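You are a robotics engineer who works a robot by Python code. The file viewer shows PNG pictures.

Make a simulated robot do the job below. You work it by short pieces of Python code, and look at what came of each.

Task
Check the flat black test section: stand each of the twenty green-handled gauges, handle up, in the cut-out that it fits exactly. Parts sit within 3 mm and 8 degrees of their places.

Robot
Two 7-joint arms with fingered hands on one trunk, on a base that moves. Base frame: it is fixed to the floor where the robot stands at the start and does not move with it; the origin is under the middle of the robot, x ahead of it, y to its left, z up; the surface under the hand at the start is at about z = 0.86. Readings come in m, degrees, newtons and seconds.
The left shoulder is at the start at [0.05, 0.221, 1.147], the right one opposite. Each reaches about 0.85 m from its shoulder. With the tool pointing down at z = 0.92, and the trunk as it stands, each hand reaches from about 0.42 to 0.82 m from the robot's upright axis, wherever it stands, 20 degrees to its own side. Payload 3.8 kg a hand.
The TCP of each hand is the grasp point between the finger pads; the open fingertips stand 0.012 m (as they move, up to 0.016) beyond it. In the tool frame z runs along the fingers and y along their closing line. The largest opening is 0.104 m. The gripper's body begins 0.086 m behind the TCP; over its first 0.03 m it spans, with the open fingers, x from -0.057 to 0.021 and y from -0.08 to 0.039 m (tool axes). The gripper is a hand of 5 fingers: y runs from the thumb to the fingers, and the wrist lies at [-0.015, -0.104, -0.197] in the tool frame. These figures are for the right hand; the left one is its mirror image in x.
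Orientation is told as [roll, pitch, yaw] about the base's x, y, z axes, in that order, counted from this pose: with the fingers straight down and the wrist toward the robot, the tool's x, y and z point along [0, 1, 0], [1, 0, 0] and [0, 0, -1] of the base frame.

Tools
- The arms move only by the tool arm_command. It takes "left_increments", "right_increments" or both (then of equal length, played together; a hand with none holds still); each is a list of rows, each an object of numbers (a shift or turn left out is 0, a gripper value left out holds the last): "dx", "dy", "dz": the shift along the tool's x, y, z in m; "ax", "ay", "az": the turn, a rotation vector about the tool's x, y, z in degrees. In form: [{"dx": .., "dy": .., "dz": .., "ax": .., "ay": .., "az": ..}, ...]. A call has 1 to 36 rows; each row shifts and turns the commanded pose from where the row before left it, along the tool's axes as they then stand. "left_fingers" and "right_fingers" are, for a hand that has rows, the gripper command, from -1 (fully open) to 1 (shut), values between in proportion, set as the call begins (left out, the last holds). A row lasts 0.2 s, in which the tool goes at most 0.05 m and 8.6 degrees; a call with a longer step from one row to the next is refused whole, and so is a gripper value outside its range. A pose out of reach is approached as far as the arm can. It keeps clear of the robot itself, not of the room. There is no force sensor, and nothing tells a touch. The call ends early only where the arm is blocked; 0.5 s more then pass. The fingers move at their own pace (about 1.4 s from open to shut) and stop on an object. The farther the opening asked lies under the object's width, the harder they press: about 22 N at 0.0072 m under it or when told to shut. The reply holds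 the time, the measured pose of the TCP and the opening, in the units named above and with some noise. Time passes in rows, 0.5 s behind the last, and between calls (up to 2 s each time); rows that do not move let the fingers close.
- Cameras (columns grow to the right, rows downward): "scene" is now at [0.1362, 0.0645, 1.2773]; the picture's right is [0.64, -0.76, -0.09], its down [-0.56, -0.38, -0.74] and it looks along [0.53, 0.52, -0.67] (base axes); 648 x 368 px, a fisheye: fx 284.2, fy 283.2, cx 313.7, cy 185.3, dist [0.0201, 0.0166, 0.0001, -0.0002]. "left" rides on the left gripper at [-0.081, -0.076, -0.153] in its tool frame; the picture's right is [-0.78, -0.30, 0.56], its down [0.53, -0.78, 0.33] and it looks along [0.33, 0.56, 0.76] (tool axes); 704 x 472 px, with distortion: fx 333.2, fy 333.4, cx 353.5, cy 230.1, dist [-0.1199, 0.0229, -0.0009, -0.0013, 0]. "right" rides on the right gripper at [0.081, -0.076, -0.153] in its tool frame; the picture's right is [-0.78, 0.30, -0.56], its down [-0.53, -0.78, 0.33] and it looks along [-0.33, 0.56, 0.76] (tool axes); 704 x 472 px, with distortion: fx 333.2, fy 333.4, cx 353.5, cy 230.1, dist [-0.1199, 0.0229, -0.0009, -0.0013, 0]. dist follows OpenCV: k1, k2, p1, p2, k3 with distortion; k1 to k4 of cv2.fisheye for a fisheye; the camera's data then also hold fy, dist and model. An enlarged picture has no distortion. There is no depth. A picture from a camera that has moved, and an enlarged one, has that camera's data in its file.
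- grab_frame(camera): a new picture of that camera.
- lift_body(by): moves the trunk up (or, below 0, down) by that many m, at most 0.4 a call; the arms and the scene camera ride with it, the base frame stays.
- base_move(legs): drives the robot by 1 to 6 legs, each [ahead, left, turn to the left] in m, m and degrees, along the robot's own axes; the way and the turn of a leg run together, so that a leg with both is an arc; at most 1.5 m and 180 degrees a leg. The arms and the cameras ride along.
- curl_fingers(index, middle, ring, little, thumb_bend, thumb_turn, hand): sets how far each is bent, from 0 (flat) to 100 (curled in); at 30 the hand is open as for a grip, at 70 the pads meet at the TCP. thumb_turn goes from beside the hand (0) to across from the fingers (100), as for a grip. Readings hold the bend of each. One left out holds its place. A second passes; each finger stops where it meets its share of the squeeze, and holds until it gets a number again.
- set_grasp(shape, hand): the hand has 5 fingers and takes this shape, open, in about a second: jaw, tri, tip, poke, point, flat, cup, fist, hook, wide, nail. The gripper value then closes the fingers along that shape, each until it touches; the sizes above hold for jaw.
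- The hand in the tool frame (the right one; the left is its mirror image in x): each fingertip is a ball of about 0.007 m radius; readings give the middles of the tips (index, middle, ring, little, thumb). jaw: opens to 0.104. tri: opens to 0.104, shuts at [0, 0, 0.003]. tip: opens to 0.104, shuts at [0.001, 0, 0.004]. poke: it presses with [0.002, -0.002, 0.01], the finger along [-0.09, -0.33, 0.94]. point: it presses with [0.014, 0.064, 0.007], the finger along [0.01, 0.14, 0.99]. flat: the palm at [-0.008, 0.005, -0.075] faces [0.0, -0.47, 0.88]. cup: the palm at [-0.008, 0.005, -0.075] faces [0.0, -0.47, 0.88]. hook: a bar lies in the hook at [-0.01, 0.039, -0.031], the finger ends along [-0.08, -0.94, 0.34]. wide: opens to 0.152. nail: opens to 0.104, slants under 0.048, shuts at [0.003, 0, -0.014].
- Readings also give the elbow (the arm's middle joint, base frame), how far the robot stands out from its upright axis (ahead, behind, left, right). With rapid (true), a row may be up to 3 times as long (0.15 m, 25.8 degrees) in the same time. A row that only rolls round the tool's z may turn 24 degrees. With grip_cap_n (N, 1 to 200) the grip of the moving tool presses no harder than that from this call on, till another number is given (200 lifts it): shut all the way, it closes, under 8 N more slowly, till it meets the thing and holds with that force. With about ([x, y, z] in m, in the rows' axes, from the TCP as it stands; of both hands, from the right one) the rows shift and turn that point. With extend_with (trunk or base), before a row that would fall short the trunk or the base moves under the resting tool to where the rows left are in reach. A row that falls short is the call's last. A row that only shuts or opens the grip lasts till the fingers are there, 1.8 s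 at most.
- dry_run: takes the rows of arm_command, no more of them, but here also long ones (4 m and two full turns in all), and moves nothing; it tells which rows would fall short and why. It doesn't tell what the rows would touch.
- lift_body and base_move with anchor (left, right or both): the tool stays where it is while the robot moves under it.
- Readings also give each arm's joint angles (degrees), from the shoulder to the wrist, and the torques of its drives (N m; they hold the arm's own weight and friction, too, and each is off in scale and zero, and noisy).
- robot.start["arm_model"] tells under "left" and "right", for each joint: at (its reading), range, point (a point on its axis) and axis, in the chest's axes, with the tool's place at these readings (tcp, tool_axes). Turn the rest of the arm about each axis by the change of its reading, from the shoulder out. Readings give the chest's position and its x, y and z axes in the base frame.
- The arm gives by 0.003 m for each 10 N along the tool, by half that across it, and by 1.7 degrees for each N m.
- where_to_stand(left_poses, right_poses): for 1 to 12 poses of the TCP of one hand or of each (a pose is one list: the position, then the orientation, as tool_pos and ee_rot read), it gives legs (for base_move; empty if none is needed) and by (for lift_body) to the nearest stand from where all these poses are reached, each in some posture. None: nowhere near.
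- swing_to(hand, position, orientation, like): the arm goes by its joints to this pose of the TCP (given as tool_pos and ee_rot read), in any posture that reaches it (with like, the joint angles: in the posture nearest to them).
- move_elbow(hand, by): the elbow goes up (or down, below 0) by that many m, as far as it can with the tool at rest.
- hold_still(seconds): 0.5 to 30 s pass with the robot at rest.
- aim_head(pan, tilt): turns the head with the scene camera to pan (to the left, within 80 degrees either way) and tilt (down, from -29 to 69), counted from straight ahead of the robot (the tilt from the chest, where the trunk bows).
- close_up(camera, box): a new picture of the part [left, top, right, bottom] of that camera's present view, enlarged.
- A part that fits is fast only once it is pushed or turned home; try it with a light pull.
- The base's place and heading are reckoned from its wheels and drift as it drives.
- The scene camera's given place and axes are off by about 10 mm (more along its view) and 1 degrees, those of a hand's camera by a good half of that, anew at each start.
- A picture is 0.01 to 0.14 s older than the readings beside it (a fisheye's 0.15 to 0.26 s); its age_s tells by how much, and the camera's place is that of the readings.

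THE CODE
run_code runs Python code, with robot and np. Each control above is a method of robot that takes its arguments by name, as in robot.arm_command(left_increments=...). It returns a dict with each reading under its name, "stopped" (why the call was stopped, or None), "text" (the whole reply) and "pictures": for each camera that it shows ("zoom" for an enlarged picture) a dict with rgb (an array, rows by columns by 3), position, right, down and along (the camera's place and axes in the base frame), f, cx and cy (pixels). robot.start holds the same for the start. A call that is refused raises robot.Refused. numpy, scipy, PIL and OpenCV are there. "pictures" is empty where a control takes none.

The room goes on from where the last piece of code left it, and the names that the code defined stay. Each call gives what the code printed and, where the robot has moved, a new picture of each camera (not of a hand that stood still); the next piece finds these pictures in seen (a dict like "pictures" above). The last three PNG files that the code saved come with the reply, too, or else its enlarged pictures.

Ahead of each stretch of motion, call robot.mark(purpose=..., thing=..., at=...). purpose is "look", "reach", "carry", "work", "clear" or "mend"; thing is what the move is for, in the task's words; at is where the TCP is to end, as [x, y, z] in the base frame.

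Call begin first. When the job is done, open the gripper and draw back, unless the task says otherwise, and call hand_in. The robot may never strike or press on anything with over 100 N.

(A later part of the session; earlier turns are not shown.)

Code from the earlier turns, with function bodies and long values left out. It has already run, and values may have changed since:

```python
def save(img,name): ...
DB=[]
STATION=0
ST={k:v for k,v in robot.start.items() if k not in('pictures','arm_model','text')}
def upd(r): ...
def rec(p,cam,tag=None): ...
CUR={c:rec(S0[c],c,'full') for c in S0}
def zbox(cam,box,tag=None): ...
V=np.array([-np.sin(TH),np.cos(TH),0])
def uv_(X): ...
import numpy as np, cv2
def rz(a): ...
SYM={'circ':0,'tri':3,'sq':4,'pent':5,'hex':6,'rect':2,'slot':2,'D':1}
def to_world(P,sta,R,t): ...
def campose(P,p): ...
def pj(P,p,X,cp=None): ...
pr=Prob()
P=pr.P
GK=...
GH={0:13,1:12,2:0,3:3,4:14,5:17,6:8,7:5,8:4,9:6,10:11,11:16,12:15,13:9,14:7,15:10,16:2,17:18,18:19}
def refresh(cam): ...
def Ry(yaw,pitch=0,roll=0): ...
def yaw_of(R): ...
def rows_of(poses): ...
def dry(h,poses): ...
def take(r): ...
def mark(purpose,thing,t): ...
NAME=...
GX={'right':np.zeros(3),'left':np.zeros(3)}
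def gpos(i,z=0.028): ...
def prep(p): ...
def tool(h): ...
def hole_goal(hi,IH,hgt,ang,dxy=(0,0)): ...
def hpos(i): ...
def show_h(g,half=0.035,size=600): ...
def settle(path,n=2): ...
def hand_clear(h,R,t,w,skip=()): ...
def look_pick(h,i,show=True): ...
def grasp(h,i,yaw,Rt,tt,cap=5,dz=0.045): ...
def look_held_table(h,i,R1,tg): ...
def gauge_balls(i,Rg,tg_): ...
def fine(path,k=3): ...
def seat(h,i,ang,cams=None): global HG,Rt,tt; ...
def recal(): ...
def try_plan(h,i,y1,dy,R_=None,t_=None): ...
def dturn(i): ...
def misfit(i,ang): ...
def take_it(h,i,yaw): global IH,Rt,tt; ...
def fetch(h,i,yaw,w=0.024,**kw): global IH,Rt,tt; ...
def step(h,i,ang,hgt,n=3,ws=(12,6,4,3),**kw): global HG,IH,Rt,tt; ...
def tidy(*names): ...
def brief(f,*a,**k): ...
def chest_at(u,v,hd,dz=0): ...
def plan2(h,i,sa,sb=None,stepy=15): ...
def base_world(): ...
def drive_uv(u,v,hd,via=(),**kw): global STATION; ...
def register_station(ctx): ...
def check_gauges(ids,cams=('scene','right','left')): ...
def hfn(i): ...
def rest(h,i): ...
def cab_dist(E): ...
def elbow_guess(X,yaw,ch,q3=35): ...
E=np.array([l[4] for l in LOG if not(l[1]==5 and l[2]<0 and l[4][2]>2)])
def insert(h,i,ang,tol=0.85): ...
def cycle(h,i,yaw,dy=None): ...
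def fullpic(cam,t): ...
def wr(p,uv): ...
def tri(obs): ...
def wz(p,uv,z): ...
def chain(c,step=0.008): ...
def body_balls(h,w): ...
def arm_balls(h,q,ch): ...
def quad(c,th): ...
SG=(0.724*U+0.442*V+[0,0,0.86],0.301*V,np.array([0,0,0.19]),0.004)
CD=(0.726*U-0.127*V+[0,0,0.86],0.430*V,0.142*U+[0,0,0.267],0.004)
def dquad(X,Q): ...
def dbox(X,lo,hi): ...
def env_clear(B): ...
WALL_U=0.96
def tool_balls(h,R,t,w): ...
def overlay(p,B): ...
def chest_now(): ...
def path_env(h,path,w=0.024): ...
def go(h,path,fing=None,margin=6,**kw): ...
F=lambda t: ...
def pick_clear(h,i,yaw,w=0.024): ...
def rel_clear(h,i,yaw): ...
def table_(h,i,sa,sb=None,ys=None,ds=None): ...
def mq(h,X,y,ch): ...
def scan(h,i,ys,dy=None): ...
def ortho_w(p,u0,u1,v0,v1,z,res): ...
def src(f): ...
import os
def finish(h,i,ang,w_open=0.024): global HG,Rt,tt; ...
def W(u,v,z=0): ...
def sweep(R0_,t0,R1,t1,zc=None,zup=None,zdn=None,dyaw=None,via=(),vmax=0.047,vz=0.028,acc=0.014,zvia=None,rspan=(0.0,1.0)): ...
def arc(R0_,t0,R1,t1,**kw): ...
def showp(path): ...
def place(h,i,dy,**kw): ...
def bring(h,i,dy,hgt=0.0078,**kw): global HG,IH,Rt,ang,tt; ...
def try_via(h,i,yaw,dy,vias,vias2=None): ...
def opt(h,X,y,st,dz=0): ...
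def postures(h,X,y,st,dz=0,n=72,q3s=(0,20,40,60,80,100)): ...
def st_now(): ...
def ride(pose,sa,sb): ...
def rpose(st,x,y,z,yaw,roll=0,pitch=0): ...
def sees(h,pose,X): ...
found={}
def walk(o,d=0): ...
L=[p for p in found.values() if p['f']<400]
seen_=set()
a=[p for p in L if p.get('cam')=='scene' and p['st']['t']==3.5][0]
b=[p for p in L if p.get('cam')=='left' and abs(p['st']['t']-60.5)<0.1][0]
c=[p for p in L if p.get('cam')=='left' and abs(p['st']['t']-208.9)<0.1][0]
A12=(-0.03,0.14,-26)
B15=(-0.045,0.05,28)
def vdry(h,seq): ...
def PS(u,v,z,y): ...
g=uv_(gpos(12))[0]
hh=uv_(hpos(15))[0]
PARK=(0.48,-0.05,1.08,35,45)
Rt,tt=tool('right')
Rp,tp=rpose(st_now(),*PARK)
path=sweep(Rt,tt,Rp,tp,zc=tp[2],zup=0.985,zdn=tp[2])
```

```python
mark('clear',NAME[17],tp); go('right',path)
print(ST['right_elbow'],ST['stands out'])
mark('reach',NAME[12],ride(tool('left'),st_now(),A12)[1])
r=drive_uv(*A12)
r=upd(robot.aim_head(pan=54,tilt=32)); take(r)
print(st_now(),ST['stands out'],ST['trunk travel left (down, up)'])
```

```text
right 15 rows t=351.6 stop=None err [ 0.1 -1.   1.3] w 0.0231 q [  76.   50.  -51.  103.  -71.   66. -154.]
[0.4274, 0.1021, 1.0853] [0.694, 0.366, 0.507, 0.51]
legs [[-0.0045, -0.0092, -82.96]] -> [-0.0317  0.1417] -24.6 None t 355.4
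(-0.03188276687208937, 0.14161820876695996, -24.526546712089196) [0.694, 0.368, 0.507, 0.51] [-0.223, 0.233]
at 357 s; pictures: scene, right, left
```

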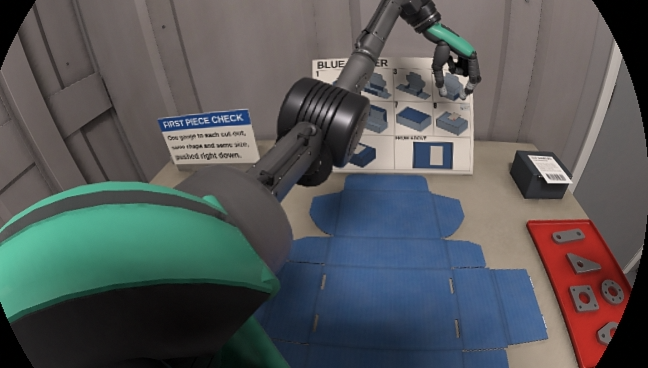

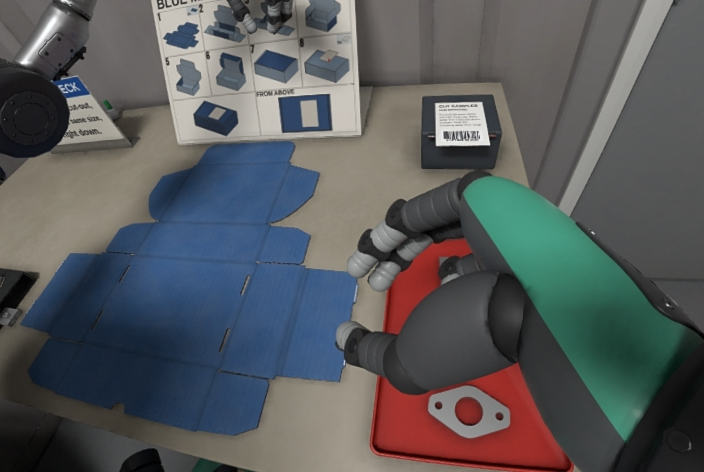

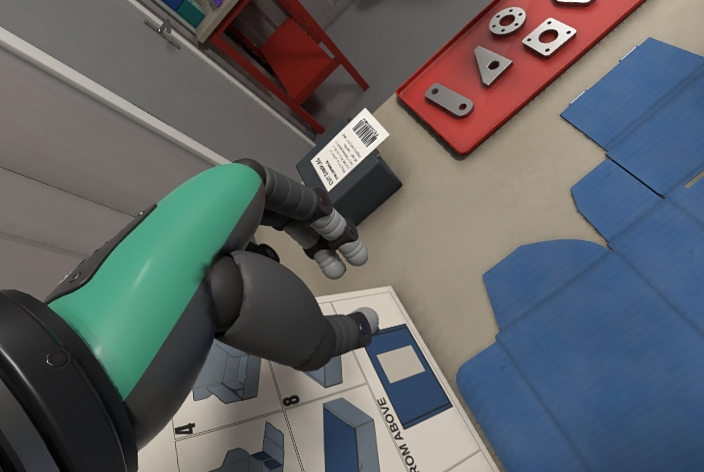

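```python
for c in ('scene','left','right'): refresh(c)
z19=zbox('right',[50,66,167,144],('g',19)); save(z19['rgb'],'z1.png')
zp=zbox('right',[0,240,140,334],('h',13)); save(zp['rgb'],'z2.png')
pR=prep(CUR['right']); print('ray to handle top',uv_(wz(pR,[108,101],0.9155)), uv_(pR['position']), uv_(campose(P,pR)[1]))
pS=prep(CUR['scene'])
zs=zbox('scene',[150,90,290,200]); save(zs['rgb'],'z3.png')
print([(k,pj(P,pR,hpos(k)[None])[0].round()) for k in (6,13,19,12)])
print(ST['left_joint angles'],ST['left_elbow'])
```

```text
ray to handle top [[0.859  0.6144 0.9155]] [[ 0.2111 -0.2591  1.2462]] [[ 0.2171 -0.2494  1.2429]]
[(6, array([-46., 289.])), (13, array([-227.,  328.])), (19, array([-107.,  349.])), (12, array([-75., 317.]))]
[90.4, 30.2, -13.2, 42.6, 57.1, -106.6, -55.3] [0.3609, 0.3253, 1.1387]
at 357 s; pictures: z1.png, z2.png, z3.png
```

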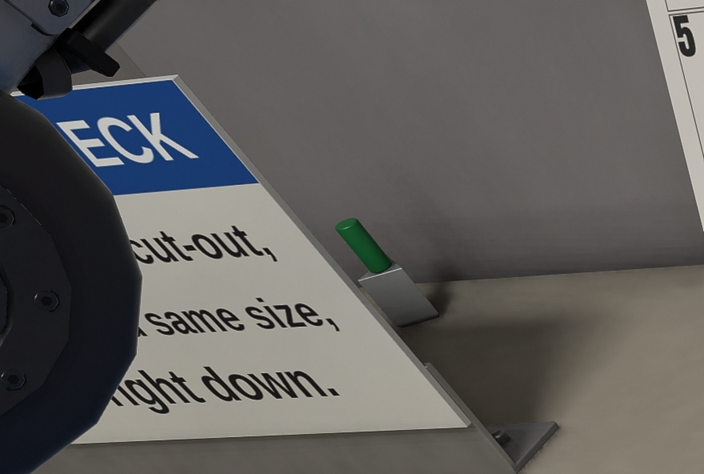

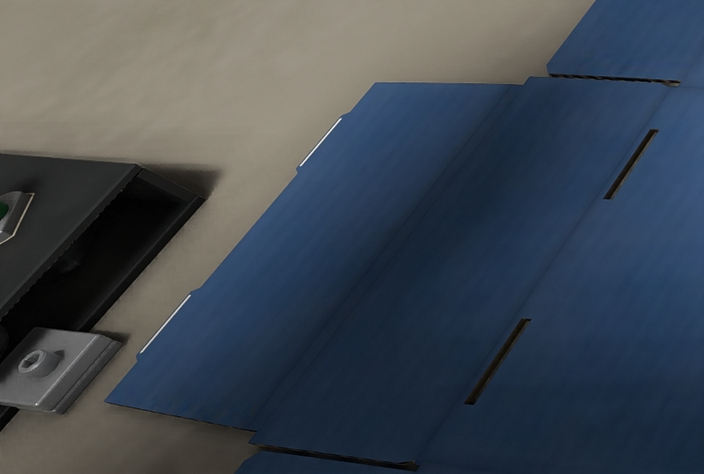

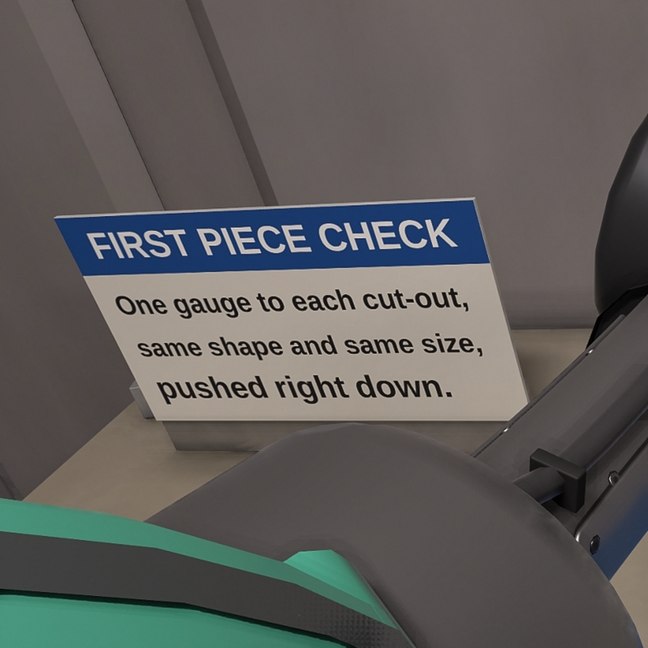

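```python
for f in os.listdir('.'):
    if f.endswith('.png'): os.remove(f)
def quad(Q): o,a,b,_=Q; return np.array([o,o+a,o+a+b,o+b])
def draw_fix(p,scale=1.0):
    p=prep(p); im=cv2.resize(p['rgb'],None,fx=scale,fy=scale,interpolation=cv2.INTER_CUBIC).copy()
    for Q,col in((SG,(255,0,0)),(CD,(255,255,0))):
        C=quad(Q)
        for k in range(4):
            X=np.linspace(C[k],C[(k+1)%4],30); Rc,tc=campose(P,p); X=X[(X-tc)@Rc[:,2]>0.03]
            if len(X):
                for x,y in pj(P,p,X): cv2.circle(im,(int((x+.5)*scale),int((y+.5)*scale)),1,col,-1)
    for i in(12,18,19):
        if 'g%d'%i in P:
            X=np.array([gpos(i,0),gpos(i,0.0535)]); Rc,tc=campose(P,p)
            if ((X-tc)@Rc[:,2]>0.03).all():
                for x,y in pj(P,p,X): cv2.circle(im,(int((x+.5)*scale),int((y+.5)*scale)),3,(255,0,255),1)
    return im
zc_=zbox('right',[130,0,400,181]); zsc=zbox('scene',[290,40,490,190])
save(draw_fix(zs),'z1.png'); save(np.hstack([draw_fix(z19),draw_fix(zc_)]),'z2.png'); save(draw_fix(zsc),'z3.png')
print(P['sta4'],pr.prior['sta4'], P['sta3'],P['sta2'],P['sta1'])
```

```text
[0.0001 0.0019 0.004 ] (array([0.0001, 0.0019, 0.004 ]), array([0.012, 0.012, 0.015])) [0.     0.0019 0.004 ] [-0.0019  0.001   0.0015] [0. 0. 0.]
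at 357 s; pictures: z1.png, z2.png, z3.png
```

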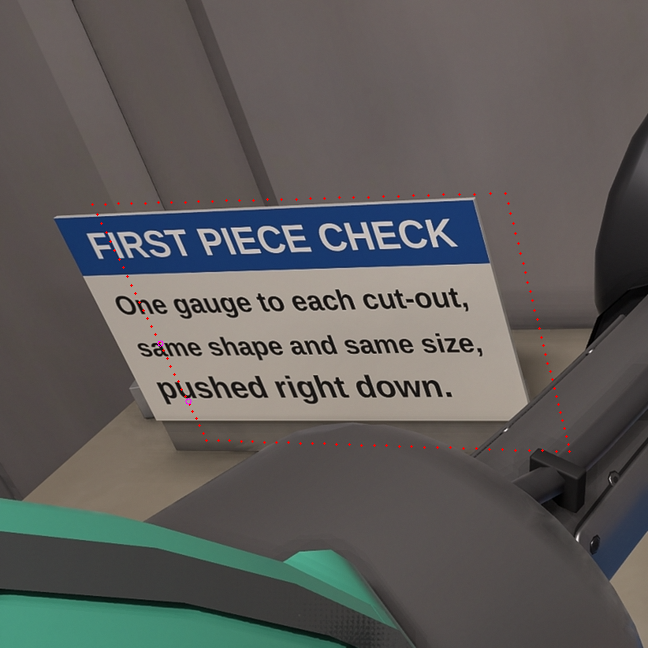

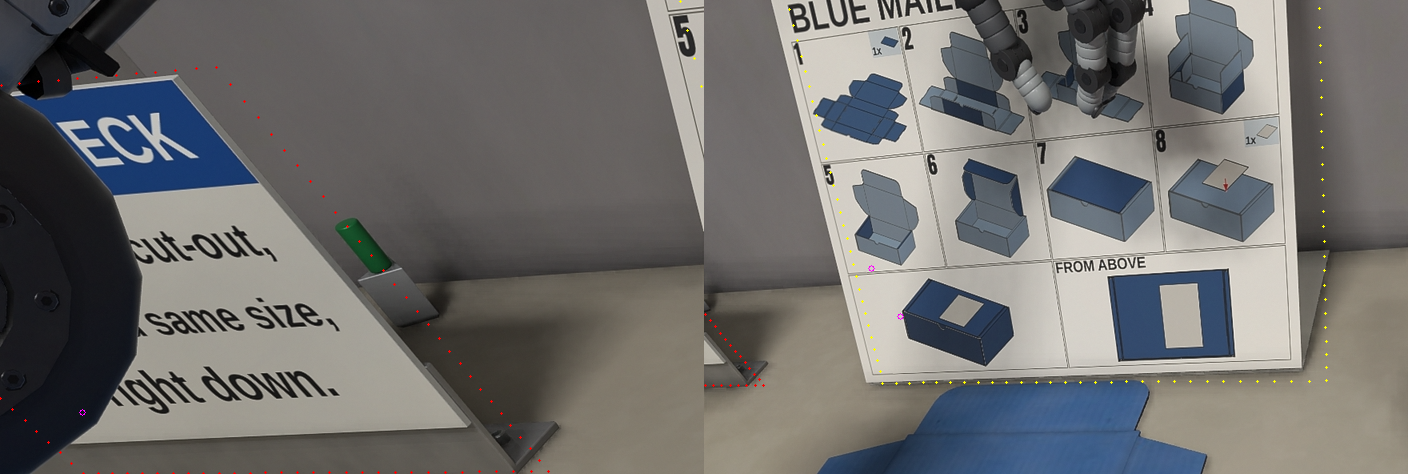

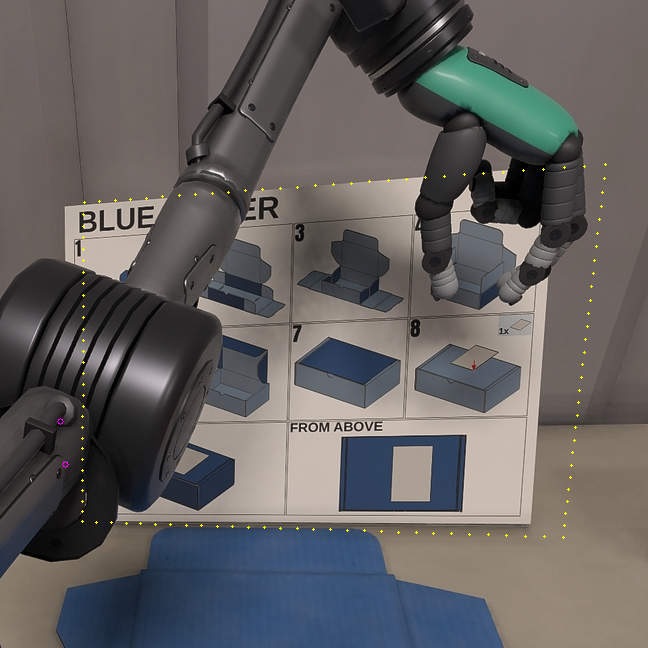

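```python
for f in os.listdir('.'):
    if f.endswith('.png'): os.remove(f)
from scipy.spatial import cKDTree
def blue_edge(p,zb=0.8615):
    p=prep(p); im=cv2.GaussianBlur(p['rgb'].astype(np.float32),(0,0),0.8); s=(im[...,2]-im[...,0])/(im.sum(2)+30)
    m=(s>0.07).astype(np.uint8); m=cv2.morphologyEx(m,cv2.MORPH_OPEN,np.ones((3,3),np.uint8))
    cs,_=cv2.findContours(m,cv2.RETR_EXTERNAL,cv2.CHAIN_APPROX_NONE); out=[]
    br=cv2.erode(im.max(2),np.ones((7,7),np.uint8))
    for c in cs:
        if cv2.contourArea(c)<1500: continue
        c=c[:,0].astype(float); H,Wd=m.shape; ok=(c[:,0]>4)&(c[:,1]>4)&(c[:,0]<Wd-5)&(c[:,1]<H-5)
        for q in c[ok][::2]:
            X=wz(p,q,zb); a=uv_(X)[0]
            if 0.15<a[0]<0.735 and -0.2<a[1]<0.45: out.append(np.r_[q,X[:2]])
    return np.array(out)
refs=[p for p in DB if p['cam']=='scene' and p['f']<400 and p['rgb'].shape[:2]==(368,648) and p['st']['t'] in(3.5,336.6,292.2)]
print([(p['st']['t'],p['station'],'view' in p) for p in refs])
import matplotlib; matplotlib.use('Agg'); import matplotlib.pyplot as plt
def plot_edges(E,fn):
    plt.figure(figsize=(10,9))
    for nm,e in E.items():
        if len(e): a=uv_(np.c_[e[:,2:],np.zeros(len(e))]); plt.plot(-a[:,1],a[:,0],'.',ms=2,label=nm)
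    plt.legend(); plt.axis('equal'); plt.grid(); plt.tight_layout(); plt.savefig(fn,dpi=100); plt.close()
E={}
for p in refs: E['ref%.1f'%p['st']['t']]=blue_edge(p)
for c in('scene','left','right'): E[c]=blue_edge(CUR[c])
plot_edges(E,'z1.png')
```

```text
[(3.5, 0, True)]
Traceback (most recent call last):
  File "code122", line 18, in <module>
    import matplotlib; matplotlib.use('Agg'); import matplotlib.pyplot as plt
    ^^^^^^^^^^^^^^^^^
ModuleNotFoundError: No module named 'matplotlib'
at 357 s; pictures: none, as the robot has not moved
```

```python
print([(p['st']['t'],p['station'],'view' in p) for p in DB if p['cam']=='scene' and p['rgb'].shape[:2]==(368,648) and p['station']==3])
def plot_edges(E,fn,s=1400):
    im=np.full((900,1000,3),255,np.uint8); cols=[(255,0,0),(0,160,0),(0,0,255),(200,0,200),(0,180,180),(0,0,0),(255,140,0)]
    for k,(nm,e) in enumerate(E.items()):
        cv2.putText(im,nm,(10,20+20*k),0,0.6,cols[k%7],1)
        if len(e):
            for a in uv_(np.c_[e[:,2:],np.zeros(len(e))]): cv2.circle(im,(int((0.48-a[1])*s),int((0.77-a[0])*s)),1,cols[k%7],-1)
    save(im,fn)
refs=refs+[p for p in DB if p['cam']=='scene' and p['rgb'].shape[:2]==(368,648) and p['station']==3 and 'view' in p and p['st']['t'] in (328.0,322.2)][:1]
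E={}
for p in refs: E['ref%.1f'%p['st']['t']]=blue_edge(p)
for c in('scene','left','right'): E[c]=blue_edge(CUR[c])
plot_edges(E,'z1.png')
```

```text
[(243.6, 3, True), (256.3, 3, True), (257.6, 3, True), (259.1, 3, True), (261.9, 3, True), (261.9, 3, True), (274.3, 3, True), (275.8, 3, True), (277.3, 3, True), (278.4, 3, True), (279.9, 3, True), (283.1, 3, True), (299.0, 3, True), (300.4, 3, True), (301.5, 3, True), (302.6, 3, True), (303.8, 3, True), (305.2, 3, True), (308.0, 3, True), (322.2, 3, True), (323.7, 3, True), (325.2, 3, True), (328.0, 3, True), (342.6, 3, True), (343.8, 3, True), (345.3, 3, True), (348.1, 3, True), (348.1, 3, True)]
at 357 s; pictures: z1.png
```

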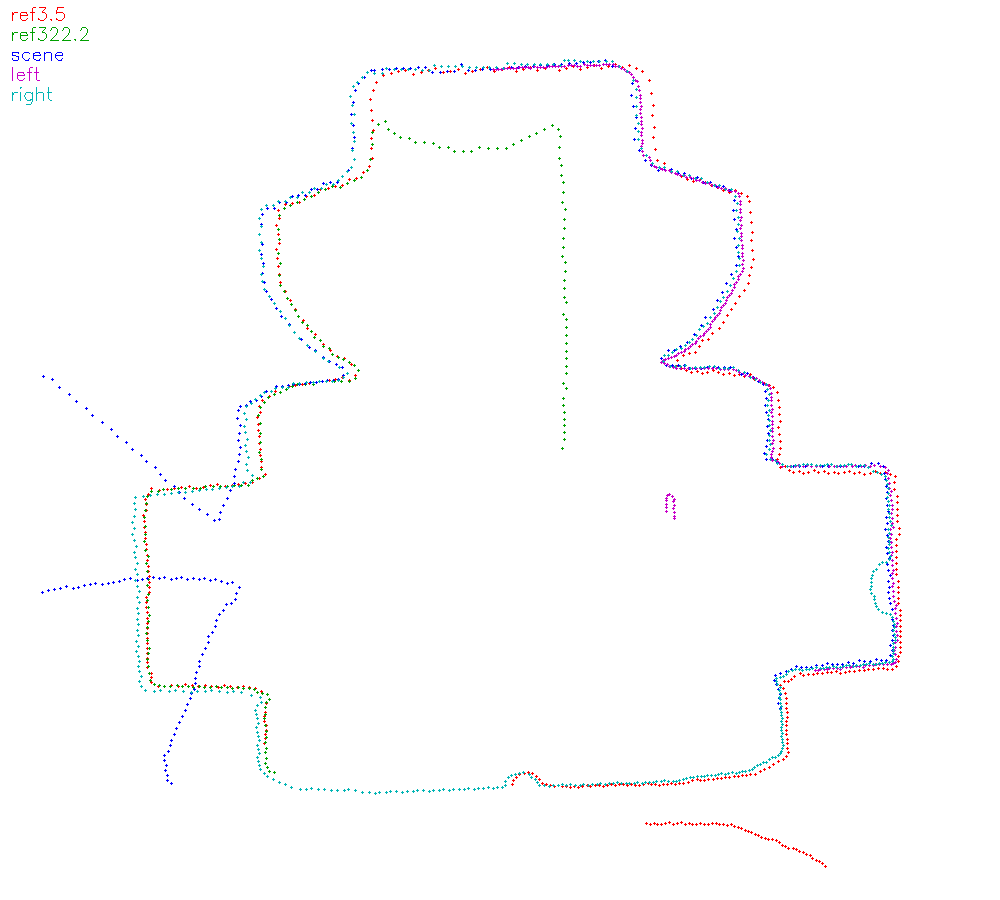

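```python
from scipy.optimize import least_squares
REFE=np.vstack([E['ref3.5'][:,2:],E['ref322.2'][:,2:]]); a=uv_(np.c_[REFE,np.zeros(len(REFE))]); n0=len(E['ref3.5'])
t0_=cKDTree(E['ref3.5'][:,2:]); keep=(t0_.query(REFE)[0]<0.004)&(a[:,0]>0.195); REFE=REFE[keep]; RT=cKDTree(REFE)
RN=[]
for x in REFE:
    nb=REFE[RT.query_ball_point(x,0.011)]; nb=nb-nb.mean(0); RN.append(np.linalg.svd(nb,full_matrices=True)[2][-1] if len(nb)>1 else [0,0])
RN=np.array(RN)
def blank_station(pics):
    s='sta%d'%STATION; Es=[blue_edge(p) for p in pics]; X=np.vstack([e[:,2:] for e in Es if len(e)]); x,y,_=base_world(); c=np.array([x,y]); z=np.zeros(3)
    T=lambda z:(X-c)@rz(z[2])[:2,:2].T+c+z[:2]
    for gate in(0.03,0.02,0.012,0.006,0.004,0.004):
        d,k=RT.query(T(z)); ok=d<gate
        z=least_squares(lambda z:((T(z)-REFE[k])*RN[k]).sum(1)[ok]*1000,z,loss='soft_l1').x
    r=((T(z)-REFE[k])*RN[k]).sum(1)[ok]
    print('blank fit',(z[:2]*1000).round(1),'mm',np.degrees(z[2]).round(2),'deg; n',ok.sum(),'of',len(X),'rms %.2f mm'%(r.std()*1000)); return z
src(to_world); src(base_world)
for c in('scene','left','right'): blank_station([CUR[c]])
z=blank_station([CUR[c] for c in('scene','left','right')])
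```

```text
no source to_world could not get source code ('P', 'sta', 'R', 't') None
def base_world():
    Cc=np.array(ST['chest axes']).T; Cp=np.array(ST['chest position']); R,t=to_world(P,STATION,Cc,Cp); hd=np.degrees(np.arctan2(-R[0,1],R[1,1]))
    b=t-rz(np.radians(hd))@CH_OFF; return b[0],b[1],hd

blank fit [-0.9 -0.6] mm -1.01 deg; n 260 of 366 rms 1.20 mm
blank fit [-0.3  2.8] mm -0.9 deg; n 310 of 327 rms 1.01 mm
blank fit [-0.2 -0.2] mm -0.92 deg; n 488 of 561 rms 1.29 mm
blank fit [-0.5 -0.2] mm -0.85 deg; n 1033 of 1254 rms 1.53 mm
at 357 s; pictures: none, as the robot has not moved
```

```python
def apply_station(z):
    s='sta%d'%STATION; P[s][:2]+=z[:2]; P[s][2]+=z[2]; pr.prior[s][0][:]=P[s]; pr.prior[s][1][:]=[.003,.003,.003]
apply_station(np.r_[z[:2],np.radians(-0.92)]); blank_station([CUR[c] for c in('scene','left','right')])
zl3=[p for p in DB if p['cam']=='left' and p['station']==3 and p['st']['t']==348.1 and p['f']>400][-1]
zr3=[p for p in DB if p['cam']=='right' and p['station']==3 and p['st']['t']==348.1 and p['f']>400][-1]
for p in(zl3,zr3): prep(p)
def T_(nm,obs):
    X,e=tri(obs); print(nm,uv_(X)[0],e); return X
STL=T_('sign TL',[(zl3,(84,126)),(zr3,(402,47)),(zs,(55,217))])
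SBL=T_('sign BL',[(zl3,(292,341)),(zr3,(121,260)),(zs,(157,421))])
SFL=T_('sign foot L',[(zl3,(315,369)),(zr3,(85,291)),(zs,(177,450))])
STR=T_('sign TR',[(zs,(472,200)),(z19,(173,79))])
SBR=T_('sign BR',[(zs,(531,420)),(z19,(466,427))])
print('foot R front',uv_(wz(z19,(516,472),0.86)),'foot R back',uv_(wz(z19,(559,428),0.86)))
print('card BL',uv_(wz(zc_,(866-704,382),0.862)),'BR',uv_(wz(zc_,(1300-704,368),0.862)),uv_(wz(zsc,(530,524),0.862)))
print('far table edge',uv_(wz(z19,(600,271),0.86)),uv_(wz(zsc,(600,425),0.86)))
print('g19 top',uv_(wz(z19,(347,225),0.9155)),'g19 base corner',uv_(wz(z19,(438,316),0.862)),uv_(wz(z19,(404,327),0.862)))
# earlier right-hand pictures near the card
cand=[p for p in DB if p['cam']=='right' and p['station']==3 and p['f']<400 and 262<p['st']['t']<272]; print([p['st']['t'] for p in cand])
if cand: save(draw_fix(cand[0],1.5),'z2.png')
save(draw_fix([p for p in DB if p['cam']=='scene' and p['station']==3 and p['rgb'].shape[:2]==(368,648)][-1],2.2),'z1.png')
```

```text
blank fit [-0. -0.] mm 0.07 deg; n 1033 of 1256 rms 1.53 mm
sign TL [0.7133 0.7441 1.0496] [0.4, 1.0, 0.7]
sign BL [0.712  0.7437 0.8911] [0.9, 1.6, 0.9]
sign foot L [0.7188 0.7449 0.8611] [1.5, 2.3, 1.7]
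sign TR [0.7256 0.4514 1.0476] [0.4, 0.4]
sign BR [0.7247 0.451  0.8882] [0.1, 0.1]
foot R front [[0.728  0.4487 0.86  ]] foot R back [[0.7627 0.4478 0.86  ]]
card BL [[0.7268 0.3072 0.862 ]] BR [[ 0.7357 -0.1149  0.862 ]] [[ 0.7368 -0.117   0.862 ]]
far table edge [[0.9094 0.523  0.86  ]] [[ 0.9263 -0.2311  0.86  ]]
g19 top [[0.868  0.6136 0.9155]] g19 base corner [[0.8668 0.6011 0.862 ]] [[0.8571 0.617  0.862 ]]
[266.3, 267.4, 268.7]
at 357 s; pictures: z2.png, z1.png
```

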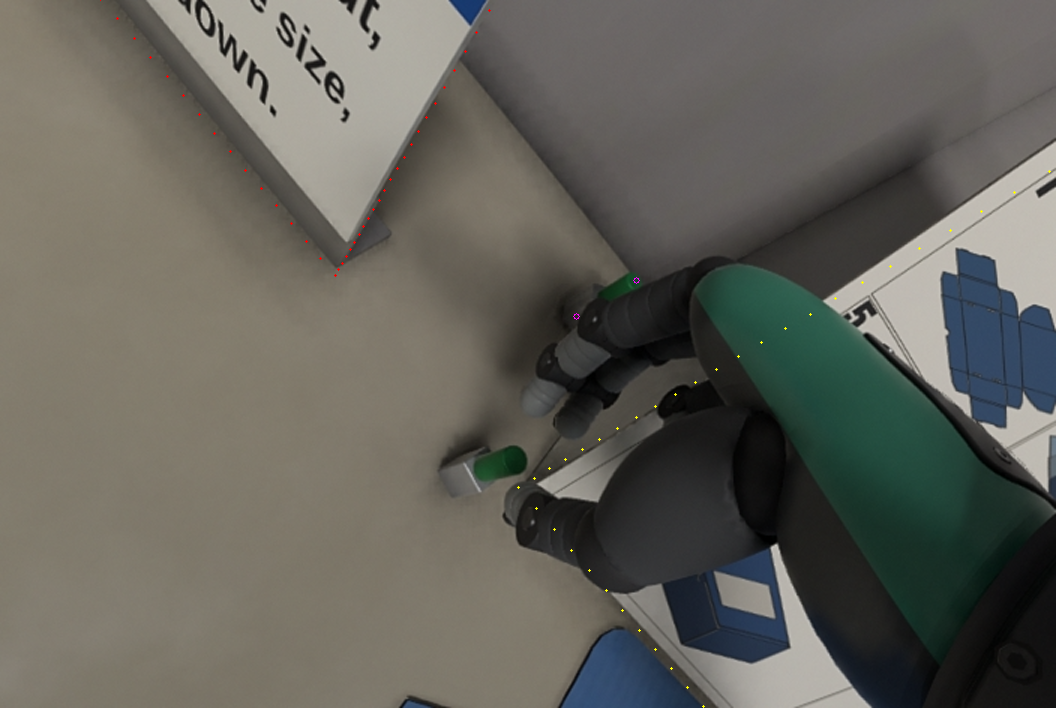

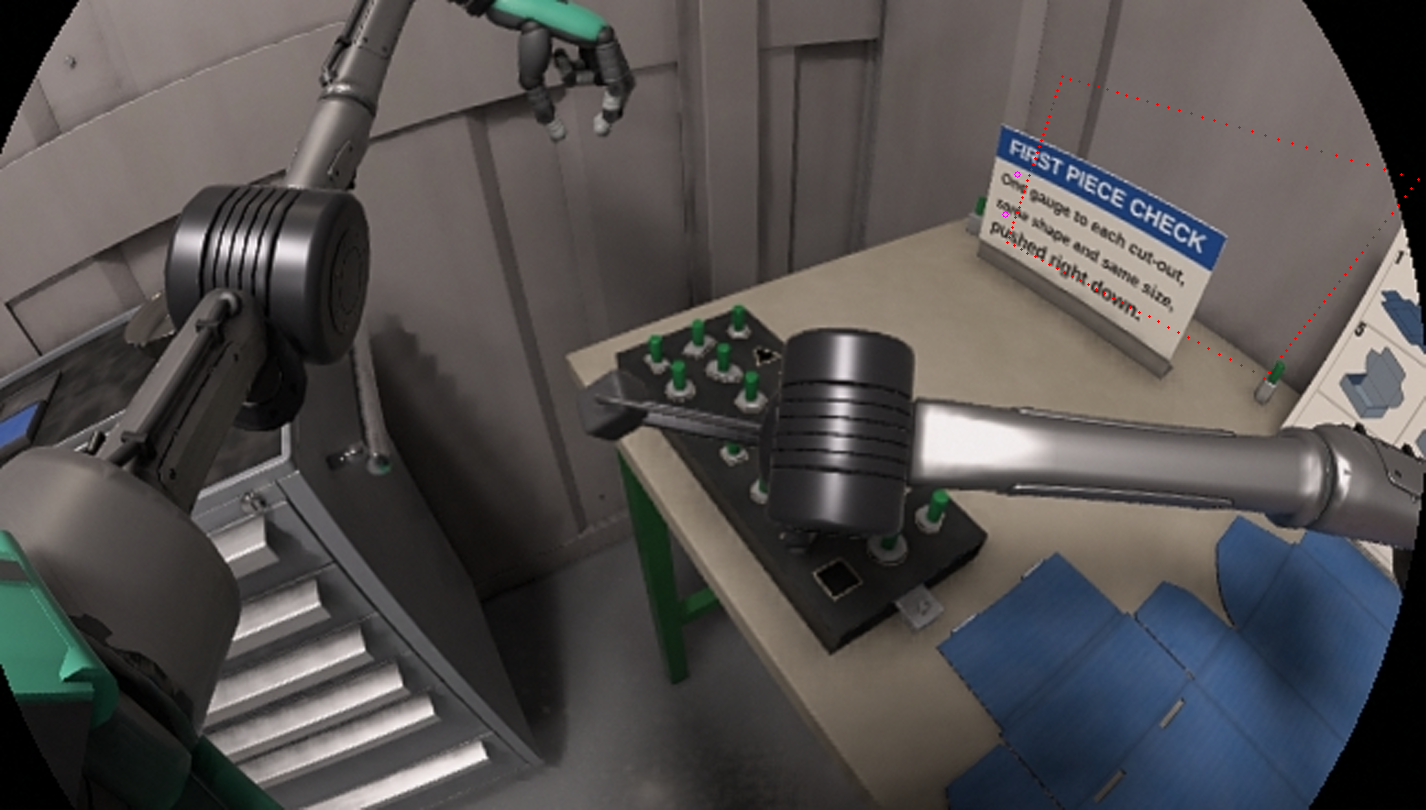

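```python
for f in os.listdir('.'):
    if f.endswith('.png'): os.remove(f)
p11=cand[0]
print('g11 view: card BL',uv_(wz(p11,np.array([537,484])/1.5,0.862)),'wedge base',uv_(wz(p11,np.array([560,438])/1.5,0.861)),'sign foot',uv_(wz(p11,np.array([337,268])/1.5,0.86)),'foot back',uv_(wz(p11,np.array([391,237])/1.5,0.86)))
def on_plane(p,uv,o,n): t,d=wr(p,uv); return t+d*((o-t)@n)/(d@n)
n=np.cross(CD[1],CD[2]); print('card edge up',[uv_(on_plane(p11,np.array(q)/1.5,CD[0],n))[0] for q in((830,294),(1055,141))])
print('card edge (now)',[uv_(on_plane(zsc,q,CD[0],n))[0] for q in((64,207),(66,258))],[uv_(on_plane(z19,q,CD[0],n))[0] for q in((645,0),(703,232))])
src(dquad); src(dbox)
```

```text
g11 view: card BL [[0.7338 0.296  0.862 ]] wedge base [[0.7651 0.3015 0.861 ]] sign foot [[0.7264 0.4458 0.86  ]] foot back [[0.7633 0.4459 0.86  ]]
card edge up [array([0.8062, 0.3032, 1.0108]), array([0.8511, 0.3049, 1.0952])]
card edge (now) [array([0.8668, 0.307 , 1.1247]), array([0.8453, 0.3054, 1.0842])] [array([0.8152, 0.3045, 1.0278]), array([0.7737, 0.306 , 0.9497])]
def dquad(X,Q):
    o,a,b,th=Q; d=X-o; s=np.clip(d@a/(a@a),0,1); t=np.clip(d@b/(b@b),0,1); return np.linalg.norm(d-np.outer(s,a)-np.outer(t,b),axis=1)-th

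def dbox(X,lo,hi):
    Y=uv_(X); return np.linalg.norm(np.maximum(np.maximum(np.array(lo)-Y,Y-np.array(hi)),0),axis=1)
at 357 s; pictures: none, as the robot has not moved
```

```python
SG=(W(0.7265,0.448,0.86),W(0.7145,0.7455)-W(0.7265,0.448),np.array([0,0,0.19]),0.004)
def env_clear(B):
    X=B[:,:3]; Y=uv_(X)
    sl=(Y[:,0]-0.726)*0.883-(Y[:,2]-0.86)*0.469   # >0 behind the card's face
    wedge=np.linalg.norm(np.c_[np.maximum(-sl,0),np.maximum(np.maximum(Y[:,1]-0.306,-0.12-Y[:,1]),0),np.maximum(Y[:,2]-1.127,0)],axis=1)
    D={'sign':np.minimum(dquad(X,SG),dbox(X,(.715,.446,.86),(.765,.746,.866))),'card':np.minimum(dquad(X,CD),wedge),'box':dbox(X,(.645,-.365,.86),(.785,-.228,.92)),'wall':WALL_U-Y[:,0],
       'cab':np.minimum(dbox(X,(-1,.67,0),(-.107,1.2,.975)),dbox(X,(-.11,.74,.87),(-.04,1.1,.905))),'table':dbox(X,(.172,-.48,.82),(.925,.82,.86)),'tray':dbox(X,(.2,-.45,.86),(.56,-.2,.88))}
    return {k:round(float((v-B[:,3]).min()*1000),1) for k,v in D.items()}
print([(y,pick_clear('left',12,17+y)) for y in range(-25,11,5)], GX)
h='left'; i=12; yaw=17-10
Rt,tt=tool(h); R1=Ry(yaw); tg=gpos(i,0.078)-R1@GX[h]+0.007*V
path=settle(sweep(Rt,tt,R1,tg,zc=tt[2],zdn=tg[2]+0.005,dyaw=yaw-yaw_of(Rt),via=[W(0.665,0.2),W(0.74,0.345)],rspan=(0,0.72),vmax=0.04),2)
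showp(path); print(path_env(h,path)); print(dry(h,path)['text'][:100])
print([ (k,min(env_clear(tool_balls(h,R,t,0.024)).items(),key=lambda a:a[1])) for k,(R,t) in enumerate(path)][8:])
```

```text
[(-25, (4.3, 'card')), (-20, (6.3, 'card')), (-15, (8.6, 'card')), (-10, (10.9, 'card')), (-5, (12.1, 'card')), (0, (11.2, 'card')), (5, (10.3, 'card')), (10, (8.3, 'card'))] {'right': array([0., 0., 0.]), 'left': array([0., 0., 0.])}
24 [(0.68, -0.02, 1.1, -97), (0.68, -0.01, 1.1, -97), (0.67, 0.01, 1.1, -94), (0.67, 0.04, 1.1, -87), (0.66, 0.07, 1.1, -80), (0.66, 0.1, 1.1, -72), (0.66, 0.12, 1.1, -65), (0.66, 0.14, 1.1, -57), (0.66, 0.17, 1.1, -50), (0.66, 0.19, 1.1, -42), (0.67, 0.21, 1.1, -35), (0.67, 0.24, 1.1, -27), (0.68, 0.27, 1.1, -20), (0.7, 0.3, 1.09, -13), (0.72, 0.33, 1.08, -10), (0.74, 0.35, 1.07, -10), (0.77, 0.35, 1.05, -10), (0.8, 0.35, 1.03, -10), (0.82, 0.35, 1.01, -10), (0.83, 0.35, 0.98, -10), (0.83, 0.35, 0.96, -10), (0.83, 0.35, 0.94, -10), (0.83, 0.35, 0.94, -10), (0.83, 0.35, 0.94, -10), (0.83, 0.35, 0.94, -10)]
{'sign': 51.6, 'card': 17.9, 'box': 250.9, 'wall': 79.0, 'cab': 800.0, 'table': 68.2, 'tray': 283.0}
every row is in reach
left fingertips at the last pose, as now bent (base frame): [[0.711, 0.581, 0.
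[(8, ('card', 139.5)), (9, ('card', 136.7)), (10, ('card', 132.9)), (11, ('card', 127.9)), (12, ('card', 120.1)), (13, ('card', 105.1)), (14, ('card', 85.9)), (15, ('card', 61.6)), (16, ('card', 38.1)), (17, ('card', 23.1)), (18, ('card', 18.5)), (19, ('card', 18.5)), (20, ('card', 18.0)), (21, ('card', 17.9)), (22, ('card', 17.9)), (23, ('card', 17.9)), (24, ('card', 17.9))]
at 357 s; pictures: scene
```

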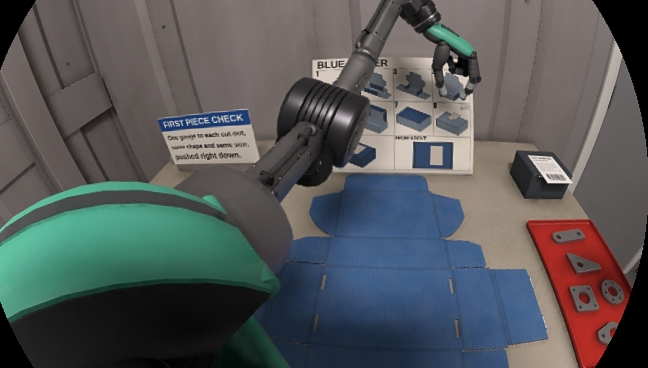

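```python
yaw=17-7
Rt,tt=tool(h); R1=Ry(yaw); tg=gpos(i,0.078)+0.006*V
path=settle(sweep(Rt,tt,R1,tg,zc=tt[2],zdn=tg[2]+0.005,dyaw=yaw-yaw_of(Rt),via=[W(0.665,0.2),W(0.74,0.345)],rspan=(0,0.72),vmax=0.04),1)
mark('reach',NAME[i],gpos(i,0.045)); print(ST['left_width']); go(h,path)
Rt,tt,o=look_pick(h,i,True); print(ST['left_elbow'])
save(draw_fix(CUR['left'],1.5),'z1.png')
```

```text
0.0232
  reach note: nearest fixture card 18.4
  left 24 rows t=361.9 stop=None err [-0.1 -1.1  0.5] w 0.0232 q [ 50.  62.   2.  50.  43. -70.  -3.]
  handle in tool frame [-5.1  1.5 38.1] view [-0.2 -0.5  0.2 -0.2  0.1 -0.6] rms 0.76 150 / 155
[0.278, 0.491, 1.0613]
at 362 s; pictures: scene, left, a.png, z1.png
```

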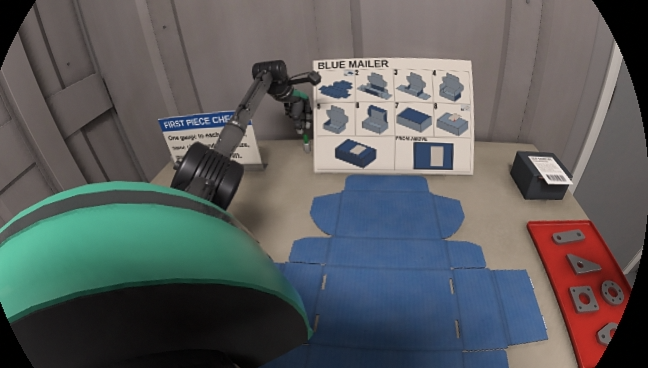

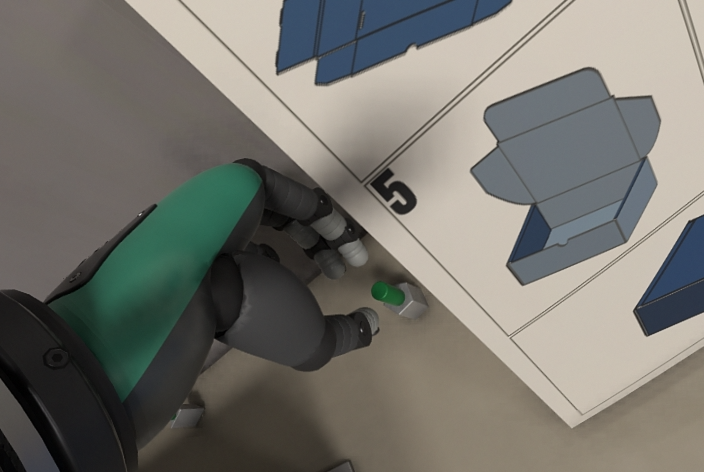

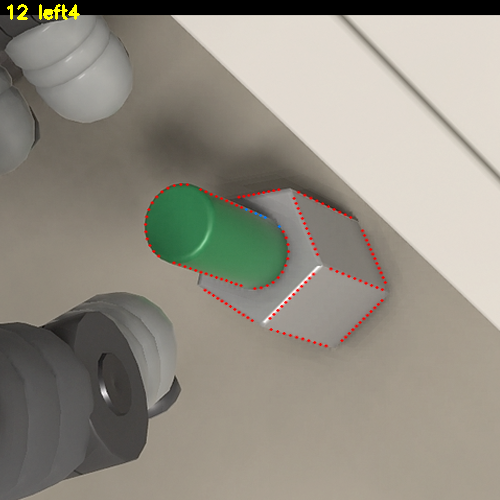

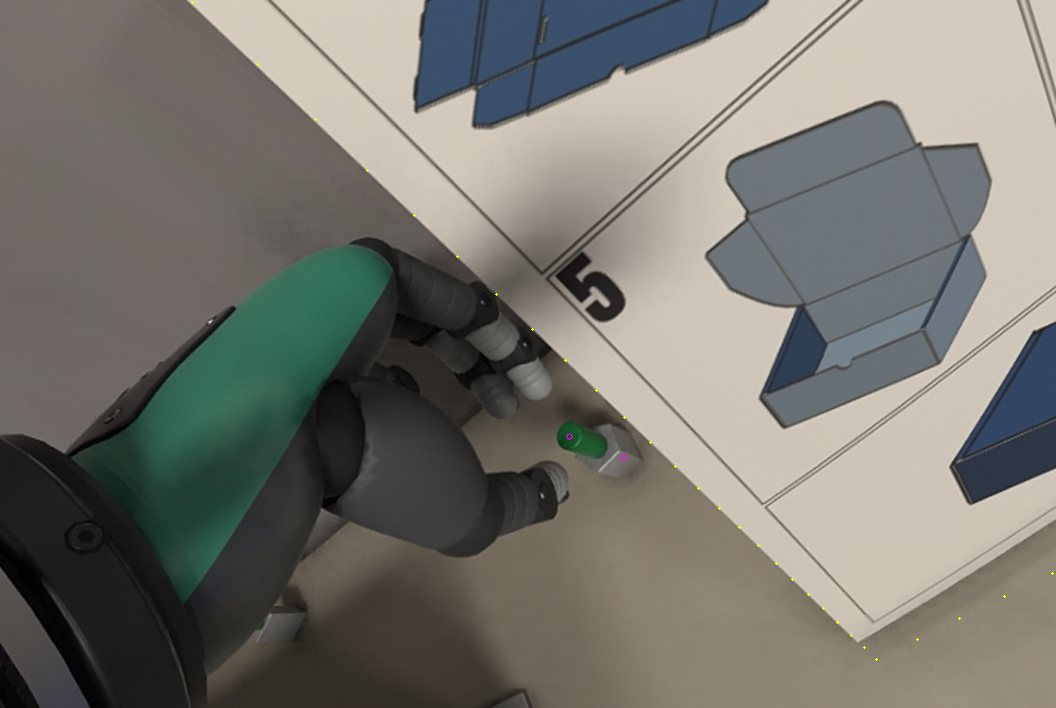

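```python
z19b=zbox('left',[128,376,245,454],('g',19)); save(z19b['rgb'],'z1.png')
R1,tg=grasp(h,i,yaw,Rt,tt)
Rt,tt,IH,o2=look_held_table(h,i,R1,tg); save(show_h(o2,0.04,450),'a.png')
z19c=zbox('left',[128,376,245,454],('g',19))
```

```text
reach note: nearest fixture card 12.4
  left 4 rows t=363.1 stop=None err [ 1.2  0.4 -2.3] w 0.0232 q [ 45.  60.   4.  50.  43. -66.  -2.]
  shut t 364.4 0.0046 [[-0.0094, 0.0073, 0.0042], [0.0091, 0.0081, 0.0042]] [-0.0003, -0.0127, 0.0033] [69.0, 69.0, 95.0, 96.0, 67.0, 100.0]
  moved by grip [-0.  -0.2 -0.2] [ 0.4 -0.3 -0.1] handle in tool [-0.  -0.1  4.2] rms 0.90 60 / 109
at 364 s; pictures: scene, left, z1.png, a.png
```

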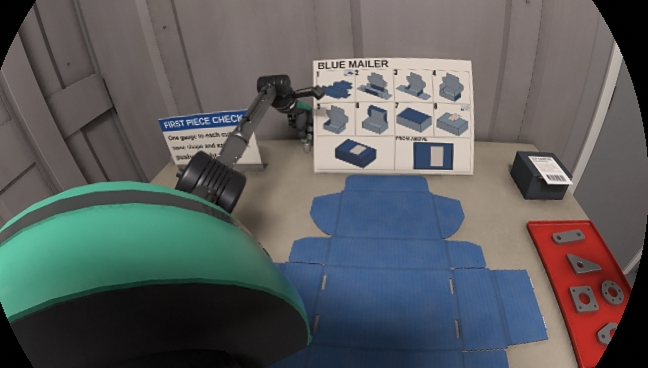

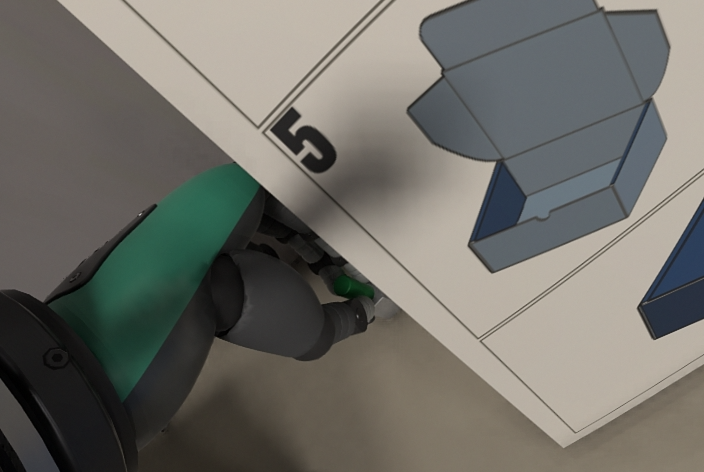

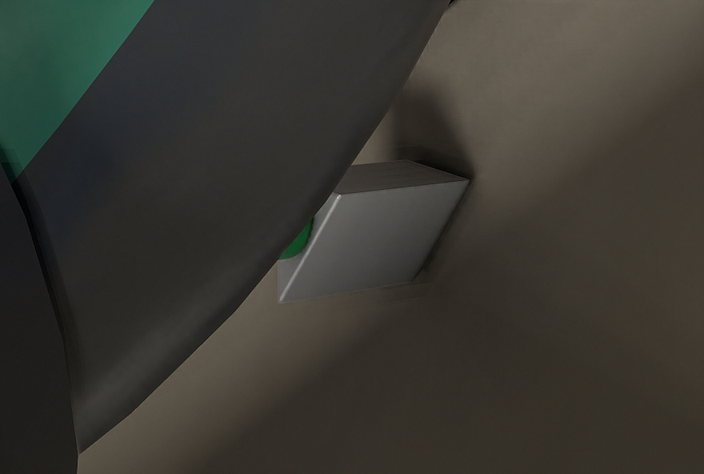

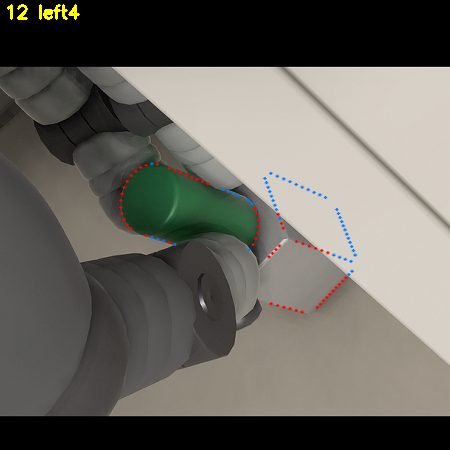

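```python
for f in os.listdir('.'):
    if f.endswith('.png'): os.remove(f)
def hole_ang(i,Rt,IH,dyaw):
    hi=GH[i]; g=Rt@IH[0]; y0=np.arctan2(g[1,0],g[0,0]); per=2*np.pi/SYM[GK[i]]; a=P['h%d'%hi][2]
    return a+per*np.round((y0+np.radians(dyaw)-a)/per)
ang=hole_ang(12,Rt,IH,dturn(12)+72); Rh,th=hole_goal(15,IH,0.065,ang); print('place yaw',yaw_of(Rh)-17,rel_clear(h,12,yaw_of(Rh)))
Rc_,tc_=ride((Rh,th),B15,st_now())
path=sweep(Rt,tt,Rc_,tc_,zc=tc_[2],zup=tt[2]+0.025,via=[W(0.73,0.355)],rspan=(0.35,1),dyaw=yaw_of(Rc_)-yaw_of(Rt),vmax=0.04); showp(path)
print(path_env(h,path,0.005),dry(h,path)['text'][:60])
gb=[min(env_clear(gauge_balls(12,R@IH[0],t+R@IH[1]))[k] for R,t in fine(path)) for k in('card','sign')]; print('gauge clearance',gb)
assert min(gb)>10
mark('carry',NAME[12],hole_goal(15,IH,-0.024,ang)[1]); go(h,path); print(ST['left_elbow'])
r=drive_uv(*B15); print(st_now(),uv_(tool(h)[1]),uv_(hpos(15)))
```

```text
place yaw 55.40088941787043 8.7
13 [(0.83, 0.34, 0.91, -7), (0.83, 0.34, 0.91, -7), (0.83, 0.34, 0.93, -7), (0.83, 0.35, 0.96, -7), (0.81, 0.35, 0.98, -7), (0.78, 0.36, 0.99, -7), (0.74, 0.36, 1.0, -7), (0.71, 0.35, 1.0, -6), (0.68, 0.33, 1.0, -4), (0.65, 0.31, 1.0, -1), (0.63, 0.29, 1.0, 1), (0.61, 0.27, 1.0, 1), (0.6, 0.26, 1.0, 2), (0.6, 0.26, 1.0, 2)]
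{'sign': 34.3, 'card': 12.4, 'box': 463.2, 'wall': 81.2, 'cab': 706.0, 'table': 35.1, 'tray': 445.7} every row is in reach
left fingertips at the last pose, as n
gauge clearance [27.9, 78.0]
  reach note: nearest fixture card 12.4
  left 13 rows t=367.4 stop=None err [-0.9 -2.4  0.6] w 0.002 q [   4.   50.   39.  124.   35. -108.   35.]
[0.1784, 0.5142, 0.9735]
legs [[0.015, -0.092, 53.43]] -> [-0.0367  0.136 ] -23.3 stopped in leg 1: the robot was blocked; the commanded pose is now the measured one t 369.8
(-0.03672465217087062, 0.13595499019682455, -23.342809672535267) [[0.5932 0.2782 1.0028]] [[0.2351 0.6308 0.89  ]]
at 370 s; pictures: scene, right, left
```

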